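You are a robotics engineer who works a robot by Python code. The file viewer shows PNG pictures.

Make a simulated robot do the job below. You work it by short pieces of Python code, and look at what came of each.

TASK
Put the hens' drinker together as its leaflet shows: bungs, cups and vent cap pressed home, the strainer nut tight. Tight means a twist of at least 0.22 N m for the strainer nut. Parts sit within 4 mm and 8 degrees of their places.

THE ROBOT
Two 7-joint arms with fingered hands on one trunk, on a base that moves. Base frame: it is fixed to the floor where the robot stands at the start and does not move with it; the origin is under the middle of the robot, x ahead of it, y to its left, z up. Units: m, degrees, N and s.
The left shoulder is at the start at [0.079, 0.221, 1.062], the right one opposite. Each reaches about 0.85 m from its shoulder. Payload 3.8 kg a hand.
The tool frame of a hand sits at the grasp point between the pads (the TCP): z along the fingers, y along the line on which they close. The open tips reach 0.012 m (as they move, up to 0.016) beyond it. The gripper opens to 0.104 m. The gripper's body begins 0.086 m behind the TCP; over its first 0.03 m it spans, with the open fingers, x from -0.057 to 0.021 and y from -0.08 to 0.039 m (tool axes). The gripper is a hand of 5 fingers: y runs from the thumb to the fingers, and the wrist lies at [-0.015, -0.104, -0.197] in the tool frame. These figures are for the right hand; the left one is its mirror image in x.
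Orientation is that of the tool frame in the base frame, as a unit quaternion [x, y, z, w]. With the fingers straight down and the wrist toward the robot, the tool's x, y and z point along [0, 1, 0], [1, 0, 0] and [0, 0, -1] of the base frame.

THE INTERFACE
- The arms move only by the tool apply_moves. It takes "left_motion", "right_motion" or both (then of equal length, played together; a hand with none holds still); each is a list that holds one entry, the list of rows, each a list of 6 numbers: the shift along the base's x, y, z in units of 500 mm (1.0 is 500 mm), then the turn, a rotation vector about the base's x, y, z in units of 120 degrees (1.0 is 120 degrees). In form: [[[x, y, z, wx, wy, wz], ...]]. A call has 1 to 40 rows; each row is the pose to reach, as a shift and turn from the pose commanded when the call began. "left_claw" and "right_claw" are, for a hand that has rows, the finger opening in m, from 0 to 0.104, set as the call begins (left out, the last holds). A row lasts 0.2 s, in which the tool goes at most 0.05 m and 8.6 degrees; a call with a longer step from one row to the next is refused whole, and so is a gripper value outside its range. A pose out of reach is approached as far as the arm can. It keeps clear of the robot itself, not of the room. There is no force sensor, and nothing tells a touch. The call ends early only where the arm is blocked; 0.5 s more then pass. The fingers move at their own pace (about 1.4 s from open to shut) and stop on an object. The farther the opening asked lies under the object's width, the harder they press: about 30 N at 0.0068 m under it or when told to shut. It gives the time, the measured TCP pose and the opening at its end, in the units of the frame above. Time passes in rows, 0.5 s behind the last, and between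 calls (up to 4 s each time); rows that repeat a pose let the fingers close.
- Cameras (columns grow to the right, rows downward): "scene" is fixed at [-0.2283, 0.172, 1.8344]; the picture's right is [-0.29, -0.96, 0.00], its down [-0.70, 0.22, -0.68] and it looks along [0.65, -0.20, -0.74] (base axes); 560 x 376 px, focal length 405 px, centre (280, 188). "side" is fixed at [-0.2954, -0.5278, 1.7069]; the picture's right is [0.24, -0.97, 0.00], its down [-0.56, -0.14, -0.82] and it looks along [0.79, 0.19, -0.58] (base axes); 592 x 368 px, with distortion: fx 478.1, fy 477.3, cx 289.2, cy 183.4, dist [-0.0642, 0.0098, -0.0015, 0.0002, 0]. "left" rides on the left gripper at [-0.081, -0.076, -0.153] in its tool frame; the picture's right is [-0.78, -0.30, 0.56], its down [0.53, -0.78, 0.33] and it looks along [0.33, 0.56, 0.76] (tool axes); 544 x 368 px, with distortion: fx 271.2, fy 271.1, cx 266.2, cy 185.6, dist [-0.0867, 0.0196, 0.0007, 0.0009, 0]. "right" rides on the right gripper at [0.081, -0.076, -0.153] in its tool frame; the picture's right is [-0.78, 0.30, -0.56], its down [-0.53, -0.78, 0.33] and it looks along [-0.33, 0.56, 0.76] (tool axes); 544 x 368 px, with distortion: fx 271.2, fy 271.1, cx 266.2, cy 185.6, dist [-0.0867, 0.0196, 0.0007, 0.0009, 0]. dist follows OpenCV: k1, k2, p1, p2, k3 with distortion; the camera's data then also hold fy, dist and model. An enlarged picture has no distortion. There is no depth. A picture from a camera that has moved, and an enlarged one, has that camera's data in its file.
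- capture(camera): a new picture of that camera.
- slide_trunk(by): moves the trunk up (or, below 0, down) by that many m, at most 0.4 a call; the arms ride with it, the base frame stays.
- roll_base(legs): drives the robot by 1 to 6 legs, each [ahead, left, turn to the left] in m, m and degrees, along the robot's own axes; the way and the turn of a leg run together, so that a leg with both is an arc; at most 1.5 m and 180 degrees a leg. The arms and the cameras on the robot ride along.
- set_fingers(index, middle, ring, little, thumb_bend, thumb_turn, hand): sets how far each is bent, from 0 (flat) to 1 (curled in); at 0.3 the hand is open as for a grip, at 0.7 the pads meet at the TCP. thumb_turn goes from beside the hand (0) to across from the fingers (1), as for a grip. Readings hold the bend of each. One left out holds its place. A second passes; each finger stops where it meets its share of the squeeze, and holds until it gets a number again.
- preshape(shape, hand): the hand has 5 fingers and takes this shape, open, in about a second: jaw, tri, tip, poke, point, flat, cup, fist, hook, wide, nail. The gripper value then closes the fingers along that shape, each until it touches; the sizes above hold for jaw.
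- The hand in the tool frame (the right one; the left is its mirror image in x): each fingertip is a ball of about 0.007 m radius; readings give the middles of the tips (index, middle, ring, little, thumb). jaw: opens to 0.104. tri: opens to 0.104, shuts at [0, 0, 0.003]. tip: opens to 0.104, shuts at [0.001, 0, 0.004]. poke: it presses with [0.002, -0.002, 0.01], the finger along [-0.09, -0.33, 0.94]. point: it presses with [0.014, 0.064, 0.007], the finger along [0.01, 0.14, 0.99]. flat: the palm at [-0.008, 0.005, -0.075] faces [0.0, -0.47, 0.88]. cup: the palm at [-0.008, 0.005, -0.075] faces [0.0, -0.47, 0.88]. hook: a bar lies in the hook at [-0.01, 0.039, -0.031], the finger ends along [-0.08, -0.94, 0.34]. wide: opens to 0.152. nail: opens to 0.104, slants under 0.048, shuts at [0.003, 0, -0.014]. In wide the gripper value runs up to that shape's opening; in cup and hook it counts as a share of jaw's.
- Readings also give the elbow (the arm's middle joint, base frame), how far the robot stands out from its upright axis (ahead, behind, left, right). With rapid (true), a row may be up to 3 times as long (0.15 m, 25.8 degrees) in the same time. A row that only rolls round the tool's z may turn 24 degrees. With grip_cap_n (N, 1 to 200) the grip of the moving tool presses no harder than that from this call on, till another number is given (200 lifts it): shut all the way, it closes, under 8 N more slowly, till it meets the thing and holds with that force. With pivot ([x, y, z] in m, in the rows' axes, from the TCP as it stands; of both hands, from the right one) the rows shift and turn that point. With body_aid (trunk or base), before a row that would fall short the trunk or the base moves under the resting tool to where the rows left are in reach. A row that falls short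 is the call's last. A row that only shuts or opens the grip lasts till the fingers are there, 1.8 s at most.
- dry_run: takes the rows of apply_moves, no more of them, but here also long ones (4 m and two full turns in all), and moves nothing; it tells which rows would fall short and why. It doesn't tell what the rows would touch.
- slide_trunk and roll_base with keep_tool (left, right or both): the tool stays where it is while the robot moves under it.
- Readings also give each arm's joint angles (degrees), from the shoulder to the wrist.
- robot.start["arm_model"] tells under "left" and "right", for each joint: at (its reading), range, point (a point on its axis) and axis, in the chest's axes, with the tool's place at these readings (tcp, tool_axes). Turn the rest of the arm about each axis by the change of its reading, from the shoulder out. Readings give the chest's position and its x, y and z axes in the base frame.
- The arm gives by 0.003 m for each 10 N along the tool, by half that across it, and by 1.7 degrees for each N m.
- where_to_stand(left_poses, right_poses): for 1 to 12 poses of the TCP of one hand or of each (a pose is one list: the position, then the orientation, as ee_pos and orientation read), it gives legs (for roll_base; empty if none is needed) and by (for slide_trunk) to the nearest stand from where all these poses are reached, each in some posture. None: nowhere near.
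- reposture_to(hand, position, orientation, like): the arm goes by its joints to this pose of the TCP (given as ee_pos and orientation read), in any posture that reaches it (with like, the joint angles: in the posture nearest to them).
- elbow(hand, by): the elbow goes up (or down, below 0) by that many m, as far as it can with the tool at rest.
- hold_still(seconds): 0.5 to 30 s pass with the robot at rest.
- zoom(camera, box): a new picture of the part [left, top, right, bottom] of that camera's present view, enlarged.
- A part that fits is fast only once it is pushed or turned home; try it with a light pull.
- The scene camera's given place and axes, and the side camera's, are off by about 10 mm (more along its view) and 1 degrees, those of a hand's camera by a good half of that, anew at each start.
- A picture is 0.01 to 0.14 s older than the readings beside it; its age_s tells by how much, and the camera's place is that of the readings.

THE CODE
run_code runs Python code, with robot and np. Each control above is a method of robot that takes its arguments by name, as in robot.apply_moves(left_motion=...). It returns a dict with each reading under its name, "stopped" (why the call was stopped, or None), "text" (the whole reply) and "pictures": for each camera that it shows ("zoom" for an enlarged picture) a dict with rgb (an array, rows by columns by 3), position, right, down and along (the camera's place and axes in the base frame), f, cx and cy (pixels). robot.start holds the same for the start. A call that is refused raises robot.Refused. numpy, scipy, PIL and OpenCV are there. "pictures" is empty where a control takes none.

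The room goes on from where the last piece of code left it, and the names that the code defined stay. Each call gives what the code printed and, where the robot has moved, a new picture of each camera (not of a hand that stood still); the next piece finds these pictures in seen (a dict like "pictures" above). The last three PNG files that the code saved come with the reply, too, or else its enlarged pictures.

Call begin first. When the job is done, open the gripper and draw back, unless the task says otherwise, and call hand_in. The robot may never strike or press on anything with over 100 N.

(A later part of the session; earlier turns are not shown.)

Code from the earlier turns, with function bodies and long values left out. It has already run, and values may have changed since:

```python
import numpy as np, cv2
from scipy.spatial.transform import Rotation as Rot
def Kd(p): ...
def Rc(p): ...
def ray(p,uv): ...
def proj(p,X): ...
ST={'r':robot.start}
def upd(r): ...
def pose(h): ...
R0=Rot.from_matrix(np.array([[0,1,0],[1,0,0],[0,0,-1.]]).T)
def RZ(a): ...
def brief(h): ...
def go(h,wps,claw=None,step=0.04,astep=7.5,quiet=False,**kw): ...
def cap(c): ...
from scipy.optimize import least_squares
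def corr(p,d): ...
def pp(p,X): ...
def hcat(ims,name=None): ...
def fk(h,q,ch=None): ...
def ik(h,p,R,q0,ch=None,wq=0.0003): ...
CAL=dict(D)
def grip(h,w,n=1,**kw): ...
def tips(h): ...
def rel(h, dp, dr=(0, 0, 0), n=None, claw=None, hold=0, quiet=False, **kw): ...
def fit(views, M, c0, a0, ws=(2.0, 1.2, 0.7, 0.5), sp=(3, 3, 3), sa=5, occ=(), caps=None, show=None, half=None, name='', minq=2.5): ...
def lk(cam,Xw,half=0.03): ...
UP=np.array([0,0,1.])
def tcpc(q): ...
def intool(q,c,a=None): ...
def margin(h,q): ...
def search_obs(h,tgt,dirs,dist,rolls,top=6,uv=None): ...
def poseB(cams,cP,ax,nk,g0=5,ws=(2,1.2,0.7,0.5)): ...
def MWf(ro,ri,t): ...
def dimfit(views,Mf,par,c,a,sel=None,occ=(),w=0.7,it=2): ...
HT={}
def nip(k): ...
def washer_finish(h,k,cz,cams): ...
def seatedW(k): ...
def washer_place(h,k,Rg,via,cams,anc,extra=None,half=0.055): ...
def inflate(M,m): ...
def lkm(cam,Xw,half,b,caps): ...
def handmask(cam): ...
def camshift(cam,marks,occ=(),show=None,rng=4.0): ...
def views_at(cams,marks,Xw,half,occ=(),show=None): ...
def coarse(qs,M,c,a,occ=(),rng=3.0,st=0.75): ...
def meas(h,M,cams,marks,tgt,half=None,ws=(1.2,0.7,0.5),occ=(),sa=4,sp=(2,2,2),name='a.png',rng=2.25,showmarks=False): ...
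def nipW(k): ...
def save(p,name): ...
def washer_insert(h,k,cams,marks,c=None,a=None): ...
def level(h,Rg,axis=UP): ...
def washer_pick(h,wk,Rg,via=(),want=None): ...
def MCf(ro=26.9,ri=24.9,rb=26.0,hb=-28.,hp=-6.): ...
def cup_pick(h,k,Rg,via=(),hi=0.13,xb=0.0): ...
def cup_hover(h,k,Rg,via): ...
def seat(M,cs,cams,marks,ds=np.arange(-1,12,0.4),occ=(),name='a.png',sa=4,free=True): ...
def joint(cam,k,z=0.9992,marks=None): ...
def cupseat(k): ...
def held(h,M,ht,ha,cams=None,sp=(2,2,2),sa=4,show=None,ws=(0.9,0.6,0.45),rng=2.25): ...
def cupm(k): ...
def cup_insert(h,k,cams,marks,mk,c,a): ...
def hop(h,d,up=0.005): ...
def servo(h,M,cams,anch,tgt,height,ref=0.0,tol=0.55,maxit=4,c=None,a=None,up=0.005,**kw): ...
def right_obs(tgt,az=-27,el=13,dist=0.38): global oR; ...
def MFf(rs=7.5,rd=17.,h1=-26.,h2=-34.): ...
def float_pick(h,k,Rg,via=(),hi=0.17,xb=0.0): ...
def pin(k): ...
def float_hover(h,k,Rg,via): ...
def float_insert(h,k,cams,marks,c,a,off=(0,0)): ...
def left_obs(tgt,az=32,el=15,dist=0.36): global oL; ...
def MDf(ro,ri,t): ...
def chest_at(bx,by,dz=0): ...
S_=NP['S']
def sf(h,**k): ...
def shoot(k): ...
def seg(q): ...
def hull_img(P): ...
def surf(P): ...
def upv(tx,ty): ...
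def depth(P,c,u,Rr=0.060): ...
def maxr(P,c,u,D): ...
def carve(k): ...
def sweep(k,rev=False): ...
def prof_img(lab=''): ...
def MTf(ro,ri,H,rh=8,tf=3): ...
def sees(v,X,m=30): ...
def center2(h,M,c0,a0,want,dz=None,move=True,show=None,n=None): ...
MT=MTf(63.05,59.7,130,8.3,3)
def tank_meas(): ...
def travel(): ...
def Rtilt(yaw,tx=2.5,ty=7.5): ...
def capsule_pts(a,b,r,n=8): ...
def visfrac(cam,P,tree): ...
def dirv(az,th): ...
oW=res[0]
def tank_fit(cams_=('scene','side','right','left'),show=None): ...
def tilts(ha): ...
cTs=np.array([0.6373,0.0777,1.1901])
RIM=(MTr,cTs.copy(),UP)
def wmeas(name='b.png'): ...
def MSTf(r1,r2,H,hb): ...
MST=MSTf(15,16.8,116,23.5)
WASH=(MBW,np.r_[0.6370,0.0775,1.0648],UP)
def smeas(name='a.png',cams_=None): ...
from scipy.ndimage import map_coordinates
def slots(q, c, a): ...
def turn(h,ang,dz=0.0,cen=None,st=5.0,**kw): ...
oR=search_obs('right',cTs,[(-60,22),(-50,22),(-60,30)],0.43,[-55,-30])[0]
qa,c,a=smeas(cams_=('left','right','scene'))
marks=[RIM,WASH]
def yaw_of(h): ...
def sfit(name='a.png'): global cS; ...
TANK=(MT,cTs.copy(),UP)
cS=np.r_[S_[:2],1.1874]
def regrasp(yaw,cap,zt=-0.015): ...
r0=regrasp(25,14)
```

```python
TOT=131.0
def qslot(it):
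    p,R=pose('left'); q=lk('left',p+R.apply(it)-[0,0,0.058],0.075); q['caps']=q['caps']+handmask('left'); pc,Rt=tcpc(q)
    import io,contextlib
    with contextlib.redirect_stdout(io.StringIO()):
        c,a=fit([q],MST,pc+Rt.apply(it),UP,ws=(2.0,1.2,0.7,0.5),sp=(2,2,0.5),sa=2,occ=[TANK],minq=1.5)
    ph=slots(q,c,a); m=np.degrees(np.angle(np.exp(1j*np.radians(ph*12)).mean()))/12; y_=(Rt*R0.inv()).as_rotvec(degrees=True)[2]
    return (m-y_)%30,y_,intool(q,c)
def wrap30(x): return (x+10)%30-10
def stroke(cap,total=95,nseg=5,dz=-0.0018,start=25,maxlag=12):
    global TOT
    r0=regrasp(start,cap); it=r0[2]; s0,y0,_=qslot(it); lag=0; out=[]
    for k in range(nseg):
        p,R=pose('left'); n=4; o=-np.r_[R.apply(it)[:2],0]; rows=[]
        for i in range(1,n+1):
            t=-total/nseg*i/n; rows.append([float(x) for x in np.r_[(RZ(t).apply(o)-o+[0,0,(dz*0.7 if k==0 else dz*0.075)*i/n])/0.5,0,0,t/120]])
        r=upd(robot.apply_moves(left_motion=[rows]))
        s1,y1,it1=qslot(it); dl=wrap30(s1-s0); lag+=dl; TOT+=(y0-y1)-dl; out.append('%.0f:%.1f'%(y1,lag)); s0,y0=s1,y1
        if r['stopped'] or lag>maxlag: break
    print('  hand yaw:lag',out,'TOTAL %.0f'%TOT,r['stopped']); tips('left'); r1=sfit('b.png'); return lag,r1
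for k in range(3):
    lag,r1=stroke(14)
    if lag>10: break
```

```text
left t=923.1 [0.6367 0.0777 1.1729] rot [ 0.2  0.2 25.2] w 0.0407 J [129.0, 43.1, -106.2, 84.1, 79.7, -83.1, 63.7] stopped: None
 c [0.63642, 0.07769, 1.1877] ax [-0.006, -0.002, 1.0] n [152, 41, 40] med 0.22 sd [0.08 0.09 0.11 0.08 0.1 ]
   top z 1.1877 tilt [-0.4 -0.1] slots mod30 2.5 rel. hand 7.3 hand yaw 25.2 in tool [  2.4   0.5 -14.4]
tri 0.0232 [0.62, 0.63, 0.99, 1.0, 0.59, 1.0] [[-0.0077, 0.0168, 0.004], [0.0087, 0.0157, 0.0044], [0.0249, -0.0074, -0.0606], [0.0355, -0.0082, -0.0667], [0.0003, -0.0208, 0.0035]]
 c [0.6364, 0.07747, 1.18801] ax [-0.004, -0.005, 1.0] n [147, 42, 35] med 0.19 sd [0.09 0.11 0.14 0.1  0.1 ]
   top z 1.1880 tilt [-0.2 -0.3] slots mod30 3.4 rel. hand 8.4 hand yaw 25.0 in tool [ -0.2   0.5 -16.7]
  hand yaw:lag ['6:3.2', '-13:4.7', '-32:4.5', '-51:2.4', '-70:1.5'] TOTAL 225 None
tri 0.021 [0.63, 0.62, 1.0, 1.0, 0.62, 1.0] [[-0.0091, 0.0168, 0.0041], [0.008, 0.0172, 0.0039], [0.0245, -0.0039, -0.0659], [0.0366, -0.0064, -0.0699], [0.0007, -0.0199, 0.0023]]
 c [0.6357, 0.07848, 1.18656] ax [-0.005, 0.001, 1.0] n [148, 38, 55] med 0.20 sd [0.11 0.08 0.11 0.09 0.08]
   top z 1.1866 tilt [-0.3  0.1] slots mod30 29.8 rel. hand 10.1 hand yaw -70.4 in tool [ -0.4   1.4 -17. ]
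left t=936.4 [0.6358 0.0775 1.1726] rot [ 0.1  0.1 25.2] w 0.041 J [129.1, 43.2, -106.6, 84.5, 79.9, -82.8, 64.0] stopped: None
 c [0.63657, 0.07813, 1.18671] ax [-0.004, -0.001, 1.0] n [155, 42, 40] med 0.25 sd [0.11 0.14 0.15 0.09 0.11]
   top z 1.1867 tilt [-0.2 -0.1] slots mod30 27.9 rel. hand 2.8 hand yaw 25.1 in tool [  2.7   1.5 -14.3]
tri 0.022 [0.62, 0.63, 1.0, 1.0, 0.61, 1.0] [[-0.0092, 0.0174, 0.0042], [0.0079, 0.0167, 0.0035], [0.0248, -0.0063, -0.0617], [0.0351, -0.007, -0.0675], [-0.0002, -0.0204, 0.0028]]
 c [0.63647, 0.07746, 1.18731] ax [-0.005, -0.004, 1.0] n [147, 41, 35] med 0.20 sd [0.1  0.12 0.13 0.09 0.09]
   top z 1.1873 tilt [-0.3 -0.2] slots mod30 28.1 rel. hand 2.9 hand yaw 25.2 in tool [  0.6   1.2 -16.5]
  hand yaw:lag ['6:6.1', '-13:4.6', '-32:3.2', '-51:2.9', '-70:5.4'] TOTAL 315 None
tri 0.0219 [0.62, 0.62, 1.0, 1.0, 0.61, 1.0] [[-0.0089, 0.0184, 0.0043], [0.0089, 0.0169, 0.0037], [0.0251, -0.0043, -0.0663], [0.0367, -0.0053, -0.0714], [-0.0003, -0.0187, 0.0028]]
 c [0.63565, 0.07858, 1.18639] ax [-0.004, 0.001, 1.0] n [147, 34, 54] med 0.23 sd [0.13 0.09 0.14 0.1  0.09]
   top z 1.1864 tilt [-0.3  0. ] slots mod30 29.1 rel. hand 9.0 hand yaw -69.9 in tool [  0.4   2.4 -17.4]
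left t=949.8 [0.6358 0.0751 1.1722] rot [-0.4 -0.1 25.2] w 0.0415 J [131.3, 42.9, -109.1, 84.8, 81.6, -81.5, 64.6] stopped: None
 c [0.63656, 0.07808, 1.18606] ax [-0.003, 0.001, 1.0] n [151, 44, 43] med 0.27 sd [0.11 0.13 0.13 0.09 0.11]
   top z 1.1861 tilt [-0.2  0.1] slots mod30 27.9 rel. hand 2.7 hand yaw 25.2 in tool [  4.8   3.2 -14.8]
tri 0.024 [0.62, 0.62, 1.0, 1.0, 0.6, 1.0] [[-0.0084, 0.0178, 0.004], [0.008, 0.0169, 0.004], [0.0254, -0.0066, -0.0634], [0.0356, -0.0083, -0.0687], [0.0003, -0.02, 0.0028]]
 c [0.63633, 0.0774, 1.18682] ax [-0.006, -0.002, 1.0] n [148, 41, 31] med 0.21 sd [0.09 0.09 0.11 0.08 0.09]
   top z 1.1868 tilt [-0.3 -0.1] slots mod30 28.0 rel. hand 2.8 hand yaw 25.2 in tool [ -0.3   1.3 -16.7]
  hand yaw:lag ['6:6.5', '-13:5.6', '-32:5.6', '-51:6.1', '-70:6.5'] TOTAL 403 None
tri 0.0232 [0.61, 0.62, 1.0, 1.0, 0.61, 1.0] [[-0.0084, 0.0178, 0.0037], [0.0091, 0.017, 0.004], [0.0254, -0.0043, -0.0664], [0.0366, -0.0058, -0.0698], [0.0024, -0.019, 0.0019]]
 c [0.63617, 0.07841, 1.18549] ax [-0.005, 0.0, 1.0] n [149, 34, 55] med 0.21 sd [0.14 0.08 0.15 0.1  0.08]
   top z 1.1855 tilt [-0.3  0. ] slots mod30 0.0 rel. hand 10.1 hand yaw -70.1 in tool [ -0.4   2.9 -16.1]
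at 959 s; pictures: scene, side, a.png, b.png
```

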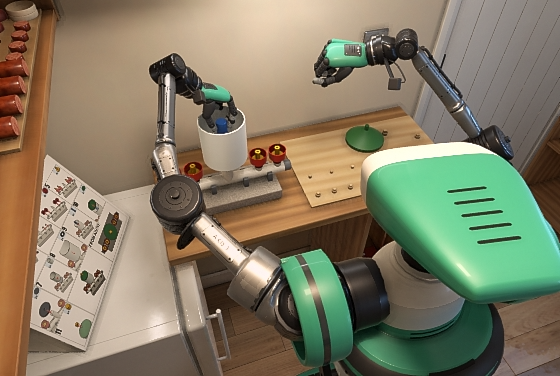

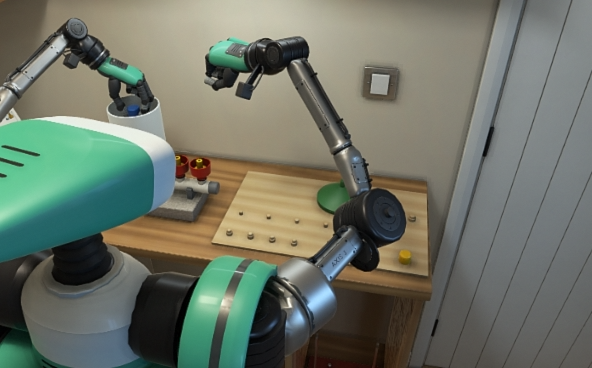

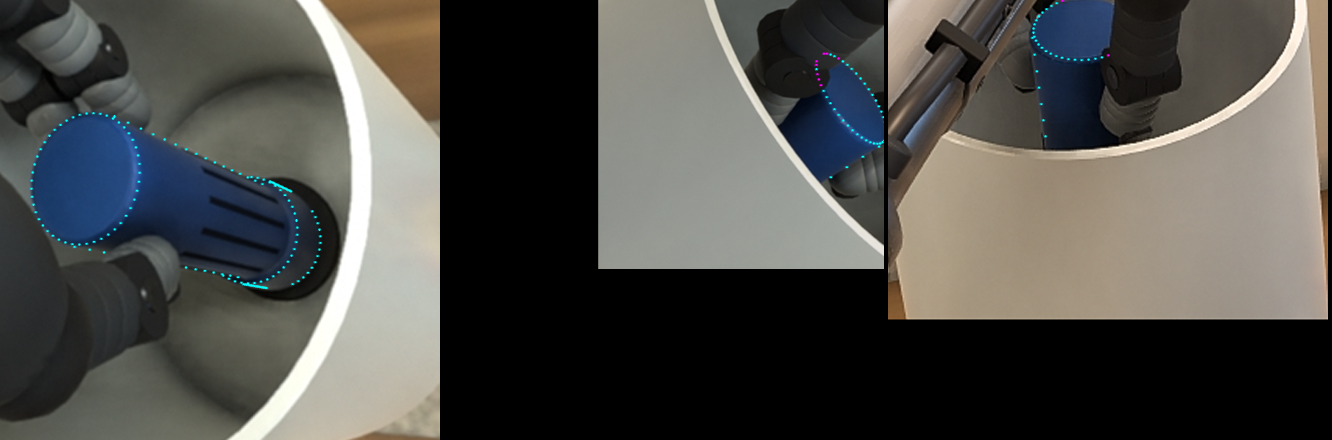

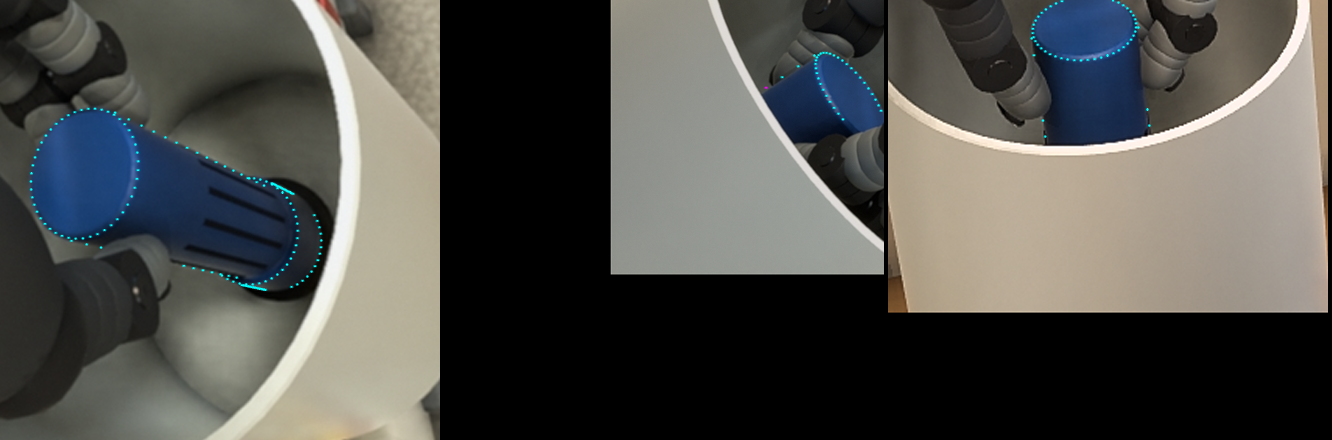

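```python
for k in range(7):
    lag,r1=stroke(14,maxlag=13)
    if lag>11: break
```

```text
]
   top z 1.1863 tilt [-0.2 -0.1] slots mod30 29.7 rel. hand 4.7 hand yaw 24.9 in tool [  0.7   0.9 -16.9]
  hand yaw:lag ['6:5.5', '-13:3.7', '-32:4.0', '-51:4.2', '-70:4.1'] TOTAL 495 None
tri 0.0217 [0.62, 0.62, 1.0, 1.0, 0.61, 1.0] [[-0.0094, 0.0176, 0.0039], [0.0093, 0.0168, 0.0041], [0.0258, -0.0057, -0.0657], [0.0364, -0.0066, -0.0711], [0.001, -0.019, 0.003]]
 c [0.63626, 0.07846, 1.18502] ax [-0.001, -0.001, 1.0] n [147, 34, 54] med 0.21 sd [0.14 0.08 0.15 0.11 0.08]
   top z 1.1850 tilt [-0.1 -0.1] slots mod30 28.9 rel. hand 9.3 hand yaw -70.4 in tool [  0.5   2.8 -16.3]
left t=976.3 [0.6338 0.0748 1.1705] rot [-0.2  0.2 25.1] w 0.0418 J [128.5, 43.2, -106.8, 84.7, 79.9, -82.2, 64.6] stopped: None
 c [0.63657, 0.07813, 1.18503] ax [-0.003, -0.003, 1.0] n [152, 43, 45] med 0.28 sd [0.1  0.12 0.11 0.09 0.12]
   top z 1.1850 tilt [-0.2 -0.1] slots mod30 26.9 rel. hand 1.6 hand yaw 25.3 in tool [  4.8   2.3 -14.6]
tri 0.0225 [0.62, 0.63, 0.96, 0.97, 0.59, 1.0] [[-0.0085, 0.017, 0.0037], [0.0089, 0.0165, 0.0042], [0.025, -0.0063, -0.0571], [0.0364, -0.0073, -0.0641], [0.0002, -0.0219, 0.0027]]
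 c [0.63647, 0.07753, 1.18551] ax [-0.004, -0.003, 1.0] n [146, 40, 32] med 0.26 sd [0.09 0.09 0.13 0.09 0.1 ]
   top z 1.1855 tilt [-0.2 -0.2] slots mod30 27.3 rel. hand 2.2 hand yaw 25.1 in tool [ -0.7  -0.  -15.6]
  hand yaw:lag ['6:1.1', '-13:2.4', '-32:2.3', '-51:1.8', '-70:1.6'] TOTAL 588 None
tri 0.0238 [0.62, 0.64, 1.0, 1.0, 0.59, 1.0] [[-0.0079, 0.017, 0.0036], [0.0092, 0.0164, 0.0041], [0.0249, -0.0036, -0.0663], [0.0369, -0.0046, -0.0708], [0.0003, -0.0203, 0.0014]]
 c [0.63622, 0.07838, 1.18446] ax [-0.002, -0.0, 1.0] n [146, 38, 54] med 0.26 sd [0.15 0.08 0.16 0.09 0.09]
   top z 1.1845 tilt [-0.1 -0. ] slots mod30 24.8 rel. hand 4.7 hand yaw -69.9 in tool [ -0.7   1.2 -15.9]
left t=989.4 [0.6353 0.0766 1.1703] rot [-0.2 -0.1 25.3] w 0.0421 J [129.8, 43.4, -108.7, 85.0, 80.5, -81.2, 64.7] stopped: None
 c [0.63651, 0.07788, 1.18465] ax [-0.004, -0.001, 1.0] n [155, 44, 41] med 0.24 sd [0.09 0.11 0.12 0.09 0.1 ]
   top z 1.1846 tilt [-0.2 -0.1] slots mod30 24.3 rel. hand 29.0 hand yaw 25.3 in tool [  1.7   0.5 -14.8]
tri 0.0223 [0.62, 0.62, 0.99, 1.0, 0.61, 1.0] [[-0.0086, 0.017, 0.0036], [0.0096, 0.0168, 0.0042], [0.025, -0.0069, -0.0619], [0.0361, -0.0062, -0.0667], [-0.0003, -0.0202, 0.002]]
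 c [0.63646, 0.07766, 1.1853] ax [-0.005, -0.007, 1.0] n [146, 43, 36] med 0.21 sd [0.1  0.11 0.13 0.09 0.09]
   top z 1.1853 tilt [-0.3 -0.4] slots mod30 24.2 rel. hand 29.2 hand yaw 25.0 in tool [  0.7   1.5 -16.7]
  hand yaw:lag ['6:4.2', '-13:5.6', '-32:4.0', '-51:4.1', '-70:4.3'] TOTAL 679 None
tri 0.0217 [0.61, 0.62, 1.0, 1.0, 0.61, 1.0] [[-0.01, 0.0186, 0.0046], [0.0085, 0.0175, 0.0037], [0.0247, -0.0049, -0.0647], [0.0366, -0.0055, -0.0716], [-0.0006, -0.0192, 0.0027]]
 c [0.63548, 0.07854, 1.1846] ax [-0.004, 0.0, 1.0] n [146, 36, 55] med 0.24 sd [0.11 0.08 0.13 0.09 0.09]
   top z 1.1846 tilt [-0.2  0. ] slots mod30 23.9 rel. hand 4.0 hand yaw -70.0 in tool [ -0.5   2.4 -17.3]
left t=1002.6 [0.6337 0.0746 1.1697] rot [ 0.2 -0.1 25.4] w 0.0407 J [131.0, 42.9, -109.5, 85.5, 81.0, -81.5, 65.3] stopped: None
 c [0.6366, 0.07819, 1.18408] ax [-0.002, 0.001, 1.0] n [151, 47, 46] med 0.28 sd [0.13 0.13 0.14 0.09 0.11]
   top z 1.1841 tilt [-0.1  0.1] slots mod30 22.9 rel. hand 27.5 hand yaw 25.3 in tool [  4.    4.7 -13.4]
tri 0.0216 [0.62, 0.63, 1.0, 1.0, 0.6, 1.0] [[-0.0088, 0.0161, 0.0037], [0.0095, 0.0169, 0.0041], [0.0247, -0.0079, -0.0634], [0.0364, -0.0073, -0.0684], [-0.0005, -0.021, 0.0032]]
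 c [0.63641, 0.0774, 1.18497] ax [-0.003, -0.005, 1.0] n [146, 42, 35] med 0.22 sd [0.11 0.12 0.13 0.09 0.09]
   top z 1.1850 tilt [-0.2 -0.3] slots mod30 23.5 rel. hand 28.2 hand yaw 25.2 in tool [  0.4   0.6 -16.8]
  hand yaw:lag ['6:-0.2', '-13:2.3', '-32:1.6', '-51:3.2', '-70:2.4'] TOTAL 771 None
tri 0.0218 [0.62, 0.62, 1.0, 1.0, 0.6, 1.0] [[-0.0088, 0.017, 0.0033], [0.0095, 0.0175, 0.0045], [0.0256, -0.0045, -0.0655], [0.0372, -0.0058, -0.0696], [-0.0005, -0.0191, 0.0036]]
 c [0.63591, 0.07845, 1.18374] ax [-0.004, -0.003, 1.0] n [140, 36, 54] med 0.21 sd [0.13 0.09 0.13 0.1  0.08]
   top z 1.1837 tilt [-0.2 -0.2] slots mod30 21.3 rel. hand 1.1 hand yaw -69.9 in tool [ -0.1   2.  -16.7]
left t=1015.9 [0.6346 0.0779 1.1686] rot [ 0.   0.2 25.1] w 0.0423 J [131.5, 43.0, -111.4, 85.3, 81.9, -80.0, 65.0] stopped: None
 c [0.63656, 0.07783, 1.18361] ax [-0.001, -0.005, 1.0] n [149, 48, 39] med 0.21 sd [0.09 0.12 0.12 0.09 0.09]
   top z 1.1836 tilt [-0.1 -0.3] slots mod30 20.6 rel. hand 25.5 hand yaw 25.1 in tool [  1.4   1.9 -15.4]
tri 0.023 [0.63, 0.62, 0.97, 0.98, 0.6, 1.0] [[-0.0088, 0.017, 0.0037], [0.0077, 0.0178, 0.0041], [0.0246, -0.007, -0.0581], [0.0357, -0.008, -0.0649], [-0.0005, -0.0205, 0.0026]]
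 c [0.63647, 0.07745, 1.18413] ax [-0.001, -0.007, 1.0] n [142, 42, 36] med 0.26 sd [0.09 0.1  0.13 0.09 0.1 ]
   top z 1.1841 tilt [-0.  -0.4] slots mod30 20.9 rel. hand 25.9 hand yaw 25.1 in tool [  1.3   1.2 -15.4]
  hand yaw:lag ['6:0.6', '-13:1.8', '-32:0.8', '-51:0.1', '-70:-0.9'] TOTAL 867 None
tri 0.0206 [0.62, 0.61, 1.0, 1.0, 0.61, 1.0] [[-0.0084, 0.0173, 0.0037], [0.0079, 0.0189, 0.005], [0.0248, -0.0047, -0.0647], [0.037, -0.0049, -0.0708], [0.0009, -0.0206, 0.0039]]
 c [0.63618, 0.07833, 1.18285] ax [-0.003, -0.004, 1.0] n [148, 35, 54] med 0.24 sd [0.13 0.08 0.14 0.11 0.08]
   top z 1.1829 tilt [-0.2 -0.2] slots mod30 15.6 rel. hand 25.5 hand yaw -69.9 in tool [  1.7   2.2 -14.9]
left t=1028.2 [0.634  0.0762 1.1702] rot [ 0.1 -0.1 25.1] w 0.0412 J [132.3, 42.6, -111.9, 85.4, 82.4, -80.0, 65.1] stopped: None
 shift right [ 2.05 -1.46 -0.99] n [68] med 0.28
 c [0.63641, 0.07765, 1.1836] ax [-0.005, -0.002, 1.0] n [151, 48, 41] med 0.30 sd [0.08 0.1  0.12 0.08 0.12]
   top z 1.1836 tilt [-0.3 -0.1] slots mod30 13.4 rel. hand 18.3 hand yaw 25.1 in tool [  3.1   3.4 -14. ]
tri 0.0219 [0.62, 0.63, 0.97, 0.98, 0.6, 1.0] [[-0.0088, 0.0166, 0.0036], [0.0091, 0.0166, 0.0036], [0.0246, -0.007, -0.0586], [0.036, -0.0089, -0.0653], [-0.0003, -0.0205, 0.0027]]
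 c [0.63642, 0.07762, 1.18373] ax [0.001, -0.007, 1.0] n [147, 38, 35] med 0.25 sd [0.1  0.1  0.13 0.08 0.1 ]
   top z 1.1837 tilt [ 0.  -0.4] slots mod30 16.0 rel. hand 21.1 hand yaw 24.9 in tool [ -0.5   1.2 -15.2]
  hand yaw:lag ['6:2.2', '-13:1.5', '-32:2.0', '-51:1.3', '-70:1.0'] TOTAL 961 None
tri 0.0216 [0.62, 0.62, 1.0, 1.0, 0.6, 1.0] [[-0.0073, 0.0182, 0.0035], [0.0074, 0.0168, 0.0039], [0.0248, -0.0042, -0.0651], [0.0369, -0.0059, -0.0712], [-0.0003, -0.0191, 0.003]]
 c [0.63628, 0.07838, 1.18234] ax [-0.004, -0.003, 1.0] n [146, 37, 54] med 0.21 sd [0.14 0.09 0.17 0.09 0.08]
   top z 1.1823 tilt [-0.3 -0.2] slots mod30 10.2 rel. hand 20.3 hand yaw -70.1 in tool [ -0.3   2.4 -14.9]
left t=1041.0 [0.6341 0.0785 1.1692] rot [-0.2  0.  25.1] w 0.0424 J [132.5, 43.1, -112.3, 85.7, 82.6, -79.7, 64.9] stopped: None
 c [0.63651, 0.07797, 1.18251] ax [-0.006, -0.003, 1.0] n [154, 54, 39] med 0.22 sd [0.1  0.12 0.12 0.09 0.09]
   top z 1.1825 tilt [-0.4 -0.2] slots mod30 7.0 rel. hand 11.9 hand yaw 25.0 in tool [  0.5   3.  -13.4]
tri 0.021 [0.62, 0.63, 0.99, 1.0, 0.61, 1.0] [[-0.0088, 0.0179, 0.0043], [0.0092, 0.0153, 0.004], [0.0247, -0.0074, -0.061], [0.0357, -0.008, -0.0671], [0.0003, -0.02, 0.0032]]
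 c [0.6364, 0.07756, 1.18312] ax [-0.005, -0.005, 1.0] n [148, 42, 33] med 0.24 sd [0.1  0.11 0.11 0.09 0.08]
   top z 1.1831 tilt [-0.3 -0.3] slots mod30 7.6 rel. hand 12.8 hand yaw 24.8 in tool [ -0.8   1.3 -16.6]
  hand yaw:lag ['6:1.7', '-13:2.9', '-32:3.2', '-51:3.7', '-70:5.9'] TOTAL 1050 None
tri 0.0202 [0.61, 0.63, 1.0, 1.0, 0.61, 1.0] [[-0.0092, 0.0181, 0.003], [0.0081, 0.0159, 0.0036], [0.0255, -0.0043, -0.0663], [0.0371, -0.0058, -0.071], [-0.0004, -0.0187, 0.0038]]
 c [0.63595, 0.07842, 1.18221] ax [-0.003, -0.005, 1.0] n [146, 37, 55] med 0.21 sd [0.11 0.09 0.11 0.1  0.08]
   top z 1.1822 tilt [-0.2 -0.3] slots mod30 8.2 rel. hand 18.3 hand yaw -70.1 in tool [ -1.7   2.2 -16.6]
at 1050 s; pictures: scene, left, side, a.png, b.png
```

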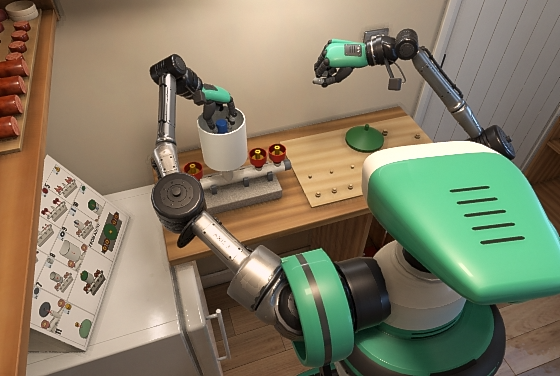

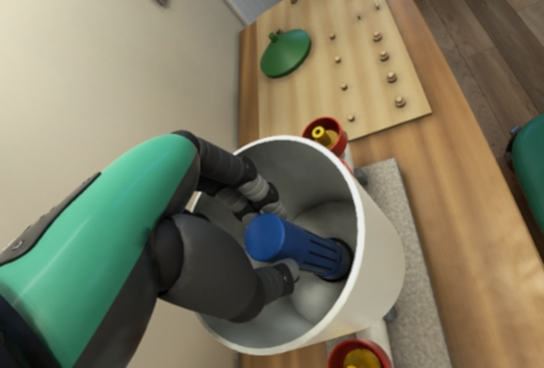

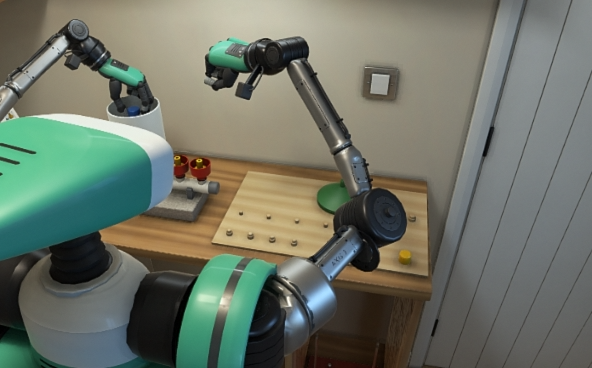

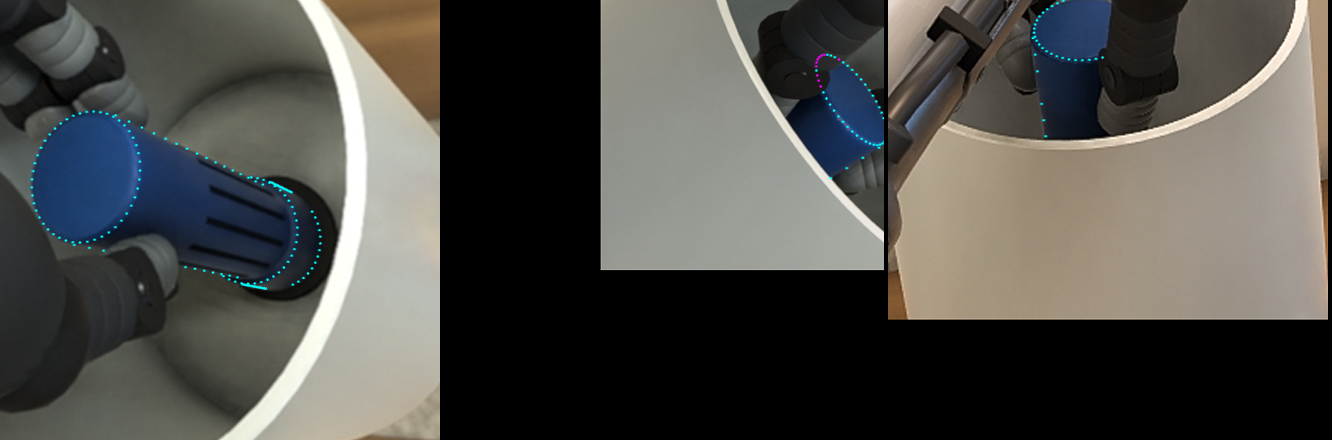

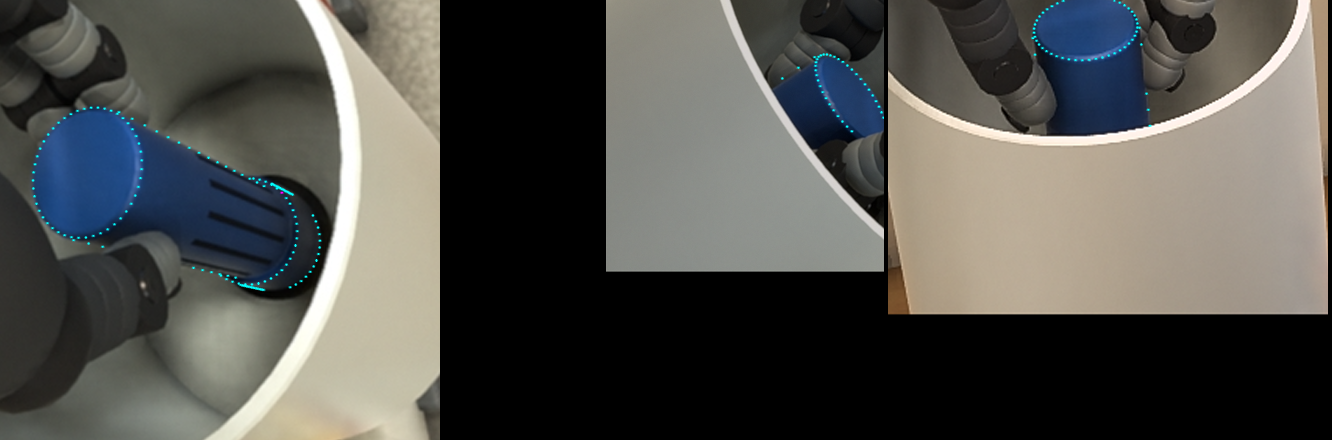

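```python
lag,r1=stroke(14,total=90,nseg=9,dz=-0.001,maxlag=25)
```

```text
left t=1054.8 [0.6351 0.0748 1.1673] rot [ 0.4 -0.2 25.1] w 0.0397 J [133.9, 42.2, -114.5, 85.7, 83.3, -78.7, 65.4] stopped: None
 c [0.63646, 0.07771, 1.18243] ax [0.001, -0.005, 1.0] n [153, 47, 45] med 0.25 sd [0.09 0.12 0.13 0.08 0.1 ]
   top z 1.1824 tilt [ 0.1 -0.3] slots mod30 7.7 rel. hand 12.6 hand yaw 25.0 in tool [  2.6   2.6 -15.5]
tri 0.0195 [0.63, 0.64, 1.0, 1.0, 0.6, 1.0] [[-0.0097, 0.0152, 0.0041], [0.0079, 0.0155, 0.0037], [0.0249, -0.0055, -0.0646], [0.0372, -0.0062, -0.0701], [-0.0006, -0.0211, 0.0032]]
 shift left [ 0.97 -1.64  0.1 ] n [49, 47] med 0.28
 c [0.6363, 0.07755, 1.18295] ax [-0.006, -0.007, 1.0] n [146, 42, 34] med 0.24 sd [0.08 0.11 0.13 0.11 0.1 ]
   top z 1.1830 tilt [-0.3 -0.4] slots mod30 6.0 rel. hand 11.0 hand yaw 25.0 in tool [ -0.3  -0.6 -16.2]
  hand yaw:lag ['15:5.3', '5:8.6', '-5:9.8', '-15:11.5', '-25:14.6', '-35:17.6', '-45:8.6', '-55:26.3'] TOTAL 1103 None
tri 0.0184 [0.61, 0.67, 1.0, 1.0, 0.62, 1.0] [[-0.0078, 0.0179, 0.0048], [0.009, 0.0123, 0.0029], [0.0247, -0.0043, -0.0658], [0.0367, -0.0058, -0.0716], [0.0011, -0.019, 0.0026]]
 c [0.63637, 0.07819, 1.18158] ax [-0.005, -0.005, 1.0] n [147, 52, 57] med 0.20 sd [0.13 0.08 0.12 0.08 0.07]
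   top z 1.1816 tilt [-0.3 -0.3] slots mod30 25.2 rel. hand 19.8 hand yaw -54.5 in tool [ -4.8   1.3 -15.2]
at 1069 s; pictures: scene, left, side, a.png, b.png
```

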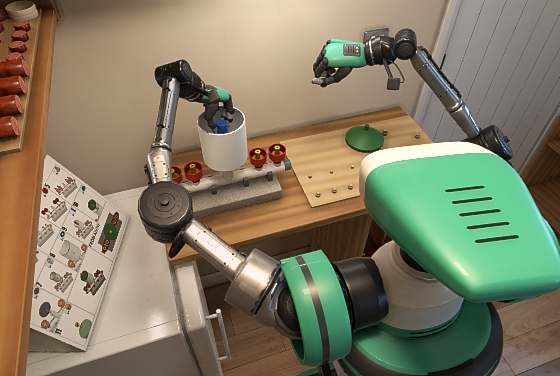

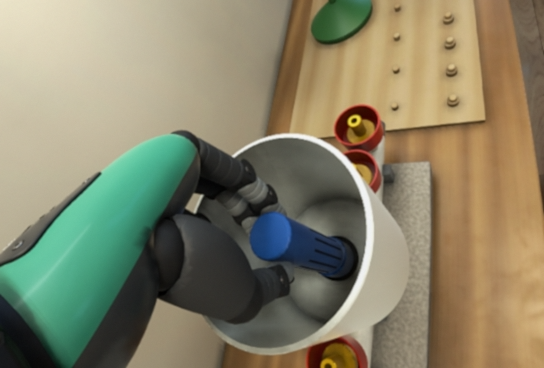

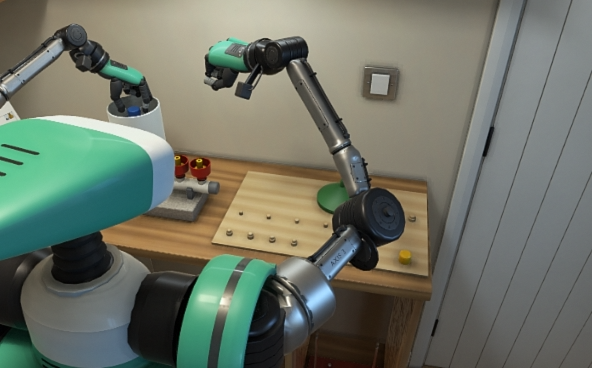

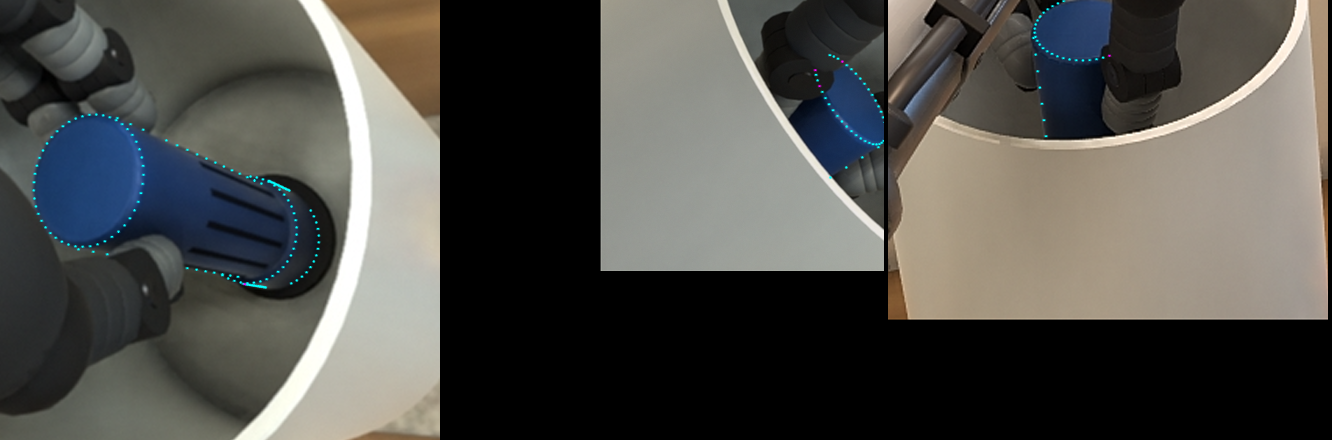

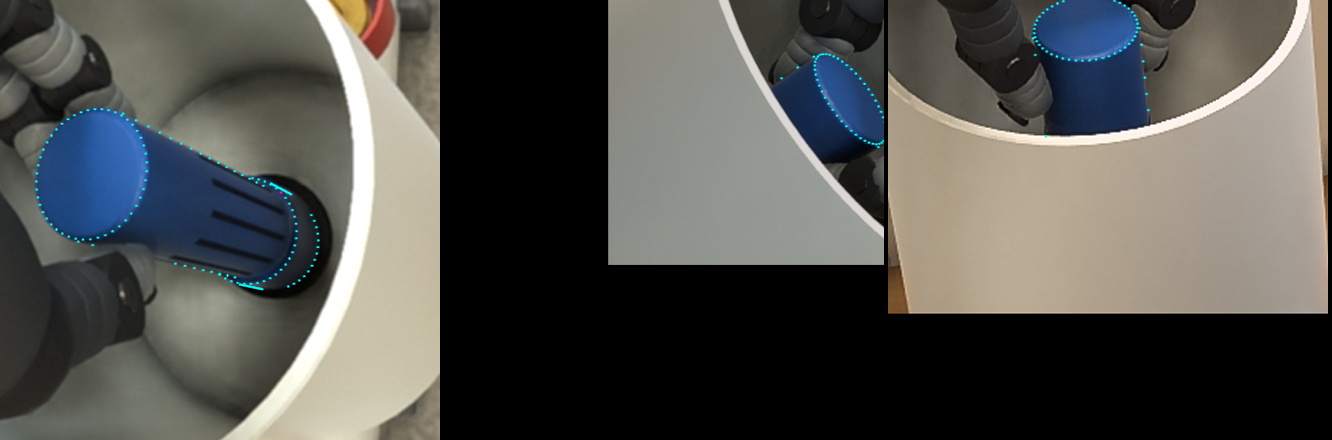

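```python
def und(q):
    K,d=Kd(q); return K,d
def snap(h='left'):
    q=corr(cap(h),CAL[h]); q['cam']=h; return q
def springback(qA,qB,name=None):
    # pose change of the camera from A to B, from texture on the table top
    A=cv2.cvtColor(qA['rgb'],cv2.COLOR_RGB2GRAY); B_=cv2.cvtColor(qB['rgb'],cv2.COLOR_RGB2GRAY)
    f=lambda I: np.clip(128+6*(cv2.GaussianBlur(I.astype(np.float32),(0,0),0.8)-cv2.GaussianBlur(I.astype(np.float32),(0,0),4)),0,255).astype(np.uint8)
    A,B_=f(A),f(B_)
    P=cv2.goodFeaturesToTrack(A,600,0.01,6).reshape(-1,2); Xs=[];keep=[]
    for i,u in enumerate(P):
        o,v=ray(qA,u)
        if v[2]>-0.2: continue
        Xw=o+v*(0.904-o[2])/v[2]
        if not(0.49<Xw[0]<0.86 and -0.66<Xw[1]<0.28): continue
        if Xw[1]<-0.14 and Xw[0]>0.52: Xw=o+v*(0.9097-o[2])/v[2]
        L=Xw+np.linspace(0,1,40)[:,None]*(o-Xw)
        if ((np.linalg.norm(L[:,:2]-S_[:2],axis=1)<0.075)&(L[:,2]<1.20)).any(): continue
        if ((abs(L[:,0]-0.637)<0.06)&(abs(L[:,1]-0.078)<0.21)&(L[:,2]<1.06)).any(): continue
        if u[0]<215 and u[1]>115: continue
        Xs.append(Xw);keep.append(i)
    P=P[keep].astype(np.float32);Xs=np.array(Xs)
    Q,st,_=cv2.calcOpticalFlowPyrLK(A,B_,P,None,winSize=(17,17),maxLevel=2); P2,st2,_=cv2.calcOpticalFlowPyrLK(B_,A,Q,None,winSize=(17,17),maxLevel=2)
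    ok=(st.ravel()>0)&(st2.ravel()>0)&(np.linalg.norm(P2-P,axis=1)<0.3); pc,Rt=tcpc(qA)
    def res(x):
        dR=Rot.from_rotvec(np.radians(x[3:])); q=dict(qA); q['position']=pc+x[:3]/1000+dR.apply(qA['position']-pc)
        q['right'],q['down'],q['along']=dR.apply(Rc(qA).T); return (proj(q,Xs[ok])-Q[ok]).ravel()
    s=least_squares(res,np.zeros(6),loss='cauchy',f_scale=0.2); sd=np.sqrt(np.diag(np.linalg.inv(s.jac.T@s.jac)))*0.2
    pb,Rb=tcpc(qB)
    print('  seen: shift mm',s.x[:3].round(2),'turn deg',s.x[3:].round(3),'+-',sd[3:].round(3),'n',ok.sum(),'med px %.2f'%np.median(abs(res(s.x))),'| by readings',((pb-pc)*1000).round(1),(Rb*Rt.inv()).as_rotvec(degrees=True).round(2))
    if name:
        im=qA['rgb'].copy()
        for u in P[ok]: cv2.circle(im,(int(u[0]),int(u[1])),2,(0,255,255))
        save(im,name)
    return s.x
qA=snap(); brief('left'); grip('left',0.041,n=3); qB=snap(); brief('left'); x=springback(qA,qB,'c.png'); print('twist held about %.2f N m'%(-x[5]/1.7))
r1=sfit()
```

```text
left t=1068.5 [0.6394 0.081  1.167 ] rot [  0.3   0.2 -54.5] w 0.0184 J [117.6, 45.3, -94.8, 62.1, 120.3, -76.8, -36.8] stopped: None
left t=1070.8 [0.634  0.0786 1.167 ] rot [  0.2   0.5 -55. ] w 0.0406 J [117.5, 45.4, -94.7, 62.4, 120.4, -77.2, -36.8] stopped: None
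  seen: shift mm [-4.73 -2.29  0.27] turn deg [ 0.009  0.246 -0.439] +- [0.069 0.089 0.016] n 44 med px 0.09 | by readings [-4.6 -4.2 -0.1] [ 0.1   0.39 -0.45]
twist held about 0.26 N m
 c [0.63632, 0.07814, 1.18147] ax [-0.003, -0.003, 1.0] n [153, 54, 58] med 0.19 sd [0.12 0.07 0.12 0.08 0.08]
   top z 1.1815 tilt [-0.2 -0.2] slots mod30 25.6 rel. hand 20.6 hand yaw -55.0 in tool [  0.1   1.5 -15.2]
at 1071 s; pictures: scene, left, side, c.png, a.png
```

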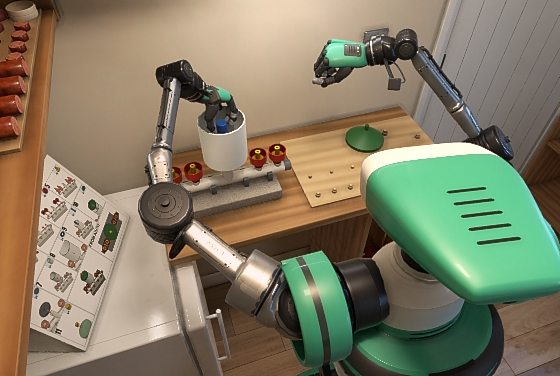

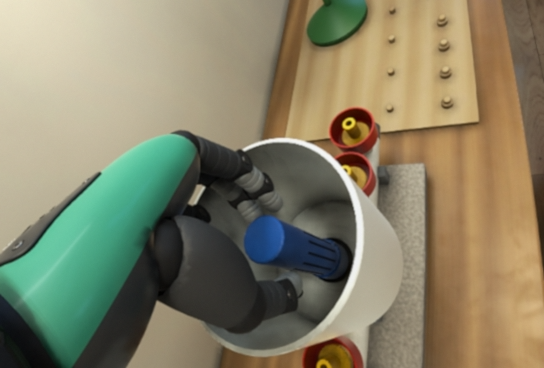

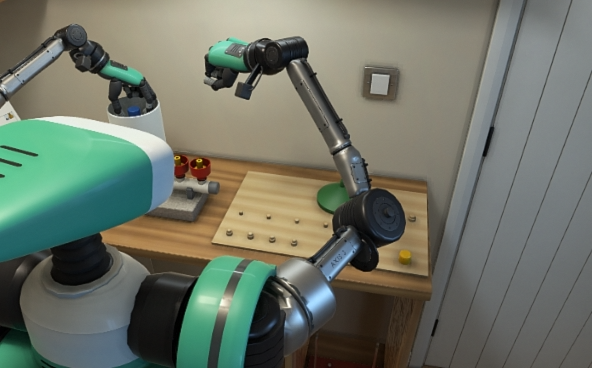

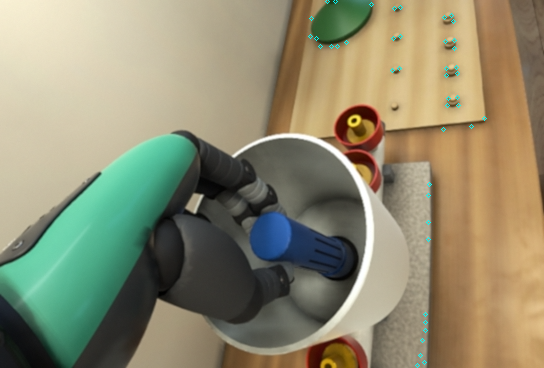

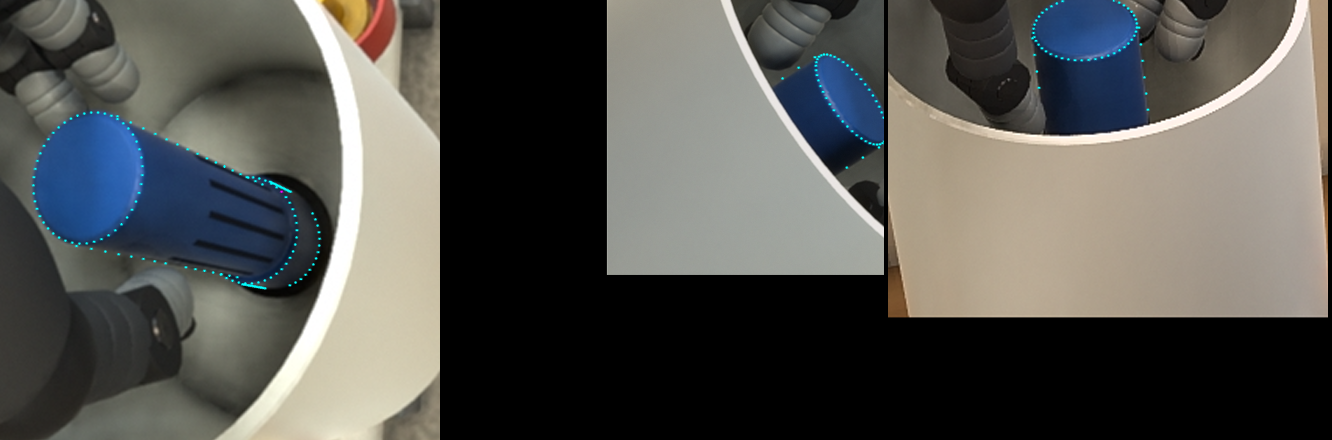

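```python
r0=regrasp(-15,24); it=r0[2]
s0,y0,_=qslot(it); ycmd=y0; nut=0; p0=pose('left')[0]; yr0=yaw_of('left'); tot=0
for k in range(6):
    p,R=pose('left'); o=-np.r_[R.apply(it)[:2],0]
    dl=(p-p0)[:2]; fol=np.r_[dl*0.0,0]
    rows=[[float(x) for x in np.r_[(RZ(t).apply(o)-o)/0.5,0,0,t/120]] for t in (-2.5,-5)]
    r=upd(robot.apply_moves(left_motion=[rows])); tot+=5
    s1,y1,it1=qslot(it); d=wrap30(s1-s0); nut+=(y0-y1)-d; s0,y0=s1,y1
    give=yaw_of('left')-(yr0-tot)
    print('cmd %d give %.2f nut turned %.1f in tool'%(tot,give,nut),(it1*1000).round(1),'tcp shift',((pose('left')[0]-p0)*1000).round(1),r['stopped'])
    it=it1
    if give>0.75 or np.linalg.norm((pose('left')[0]-p0)[:2])>0.0045: break
tips('left'); r1=sfit('b.png')
```

```text
left t=1072.6 [0.6351 0.0779 1.1666] rot [  0.    0.2 -15. ] w 0.0405 J [126.4, 50.7, -105.2, 82.4, 97.8, -66.1, 17.0] stopped: None
 c [0.63637, 0.07806, 1.18213] ax [-0.004, -0.01, 1.0] n [151, 54, 16] med 0.25 sd [0.12 0.11 0.13 0.09 0.1 ]
   top z 1.1821 tilt [-0.2 -0.6] slots mod30 25.3 rel. hand 10.2 hand yaw -14.9 in tool [  1.8   0.7 -14.1]
tri 0.0195 [0.64, 0.63, 0.99, 1.0, 0.59, 1.0] [[-0.0093, 0.0152, 0.0033], [0.009, 0.0158, 0.0042], [0.0242, -0.007, -0.0608], [0.0358, -0.0082, -0.0668], [-0.0002, -0.0206, 0.0034]]
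 c [0.63628, 0.07784, 1.18228] ax [-0.001, -0.008, 1.0] n [145, 51, 19] med 0.25 sd [0.1  0.11 0.13 0.09 0.11]
   top z 1.1823 tilt [-0.  -0.4] slots mod30 24.9 rel. hand 10.2 hand yaw -15.3 in tool [  1.3   0.6 -14.8]
cmd 5 give 0.07 nut turned -0.2 in tool [  0.9   0.5 -14.8] tcp shift [0.  0.3 0. ] None
cmd 10 give 0.27 nut turned -0.7 in tool [  0.5   1.  -14.8] tcp shift [0.2 0.6 3. ] None
cmd 15 give 0.53 nut turned -0.1 in tool [ -0.7   0.4 -15.1] tcp shift [0.6 1.9 1.5] None
cmd 20 give 0.81 nut turned 2.7 in tool [ -0.6   0.4 -15. ] tcp shift [0.5 1.6 1.6] None
tri 0.0179 [0.63, 0.64, 1.0, 1.0, 0.59, 0.99] [[-0.0096, 0.0166, 0.0043], [0.01, 0.0153, 0.004], [0.0241, -0.0052, -0.0645], [0.0371, -0.0067, -0.0699], [-0.005, -0.0194, 0.0022]]
 c [0.63627, 0.0781, 1.18179] ax [-0.004, -0.005, 1.0] n [143, 50, 36] med 0.18 sd [0.13 0.09 0.16 0.07 0.09]
   top z 1.1818 tilt [-0.3 -0.3] slots mod30 21.7 rel. hand 26.2 hand yaw -34.5 in tool [ -0.2   0.9 -14.3]
at 1078 s; pictures: scene, left, side, a.png, b.png
```

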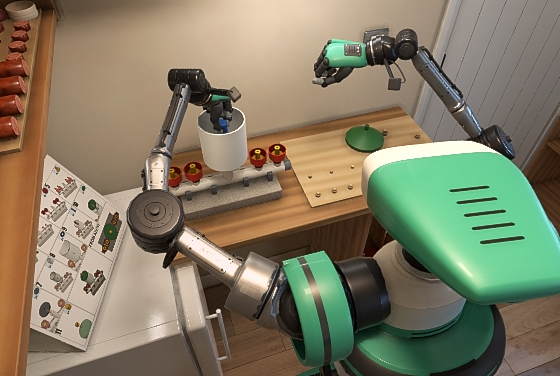

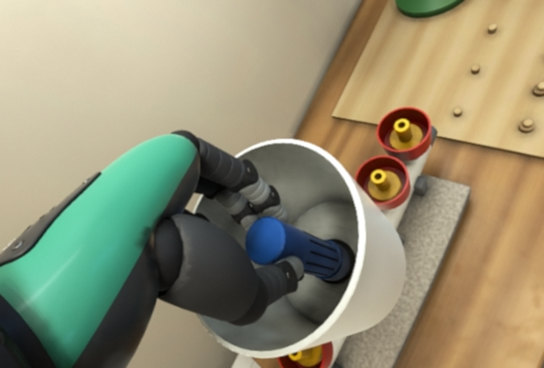

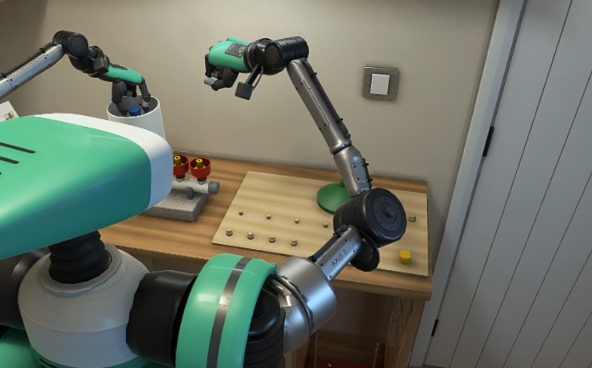

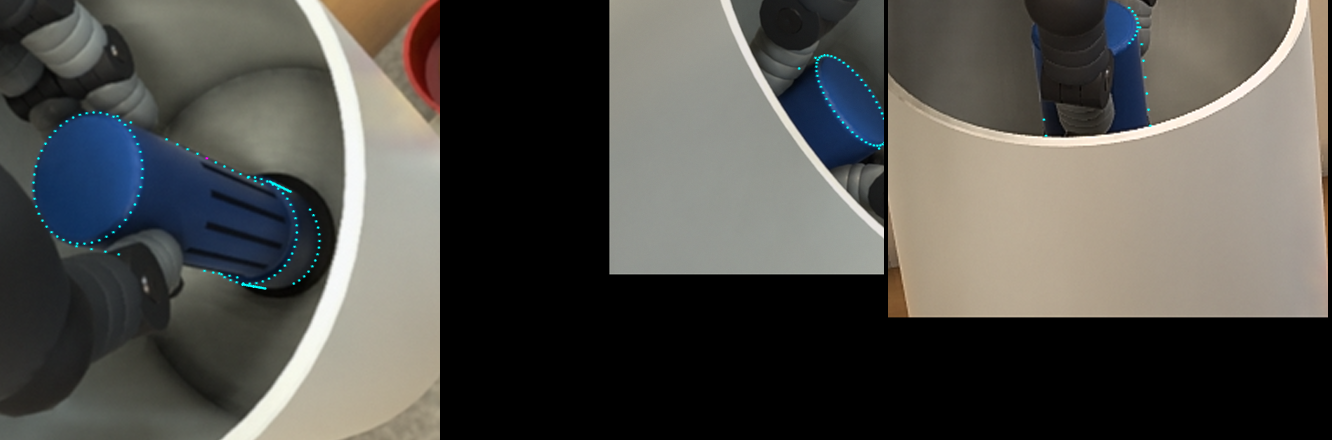

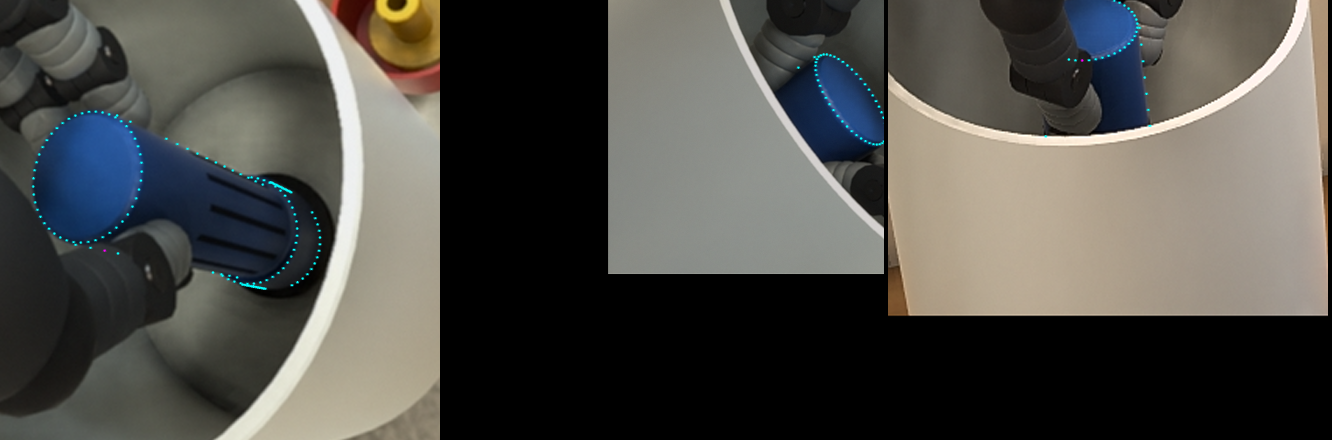

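```python
qA=snap(); grip('left',0.041,n=3); qB=snap(); brief('left'); x=springback(qA,qB,'c.png'); print('twist held about %.2f N m'%(-x[5]/1.7))
r1=sfit()
```

```text
left t=1080.1 [0.6355 0.0797 1.1674] rot [  0.1   0.1 -35.1] w 0.042 J [120.3, 50.3, -98.3, 74.7, 109.0, -68.3, -10.9] stopped: None
  seen: shift mm [ 0.03  0.09 -0.51] turn deg [-0.024  0.156 -0.646] +- [0.072 0.075 0.018] n 31 med px 0.05 | by readings [-1.4 -0.7 -1. ] [-0.06  0.27 -0.54]
twist held about 0.38 N m
 c [0.6364, 0.07803, 1.18155] ax [-0.003, -0.006, 1.0] n [153, 54, 37] med 0.21 sd [0.13 0.07 0.15 0.09 0.08]
   top z 1.1815 tilt [-0.2 -0.4] slots mod30 22.5 rel. hand 27.6 hand yaw -35.1 in tool [ -0.5   0.8 -14.7]
at 1080 s; pictures: scene, left, side, c.png, a.png
```

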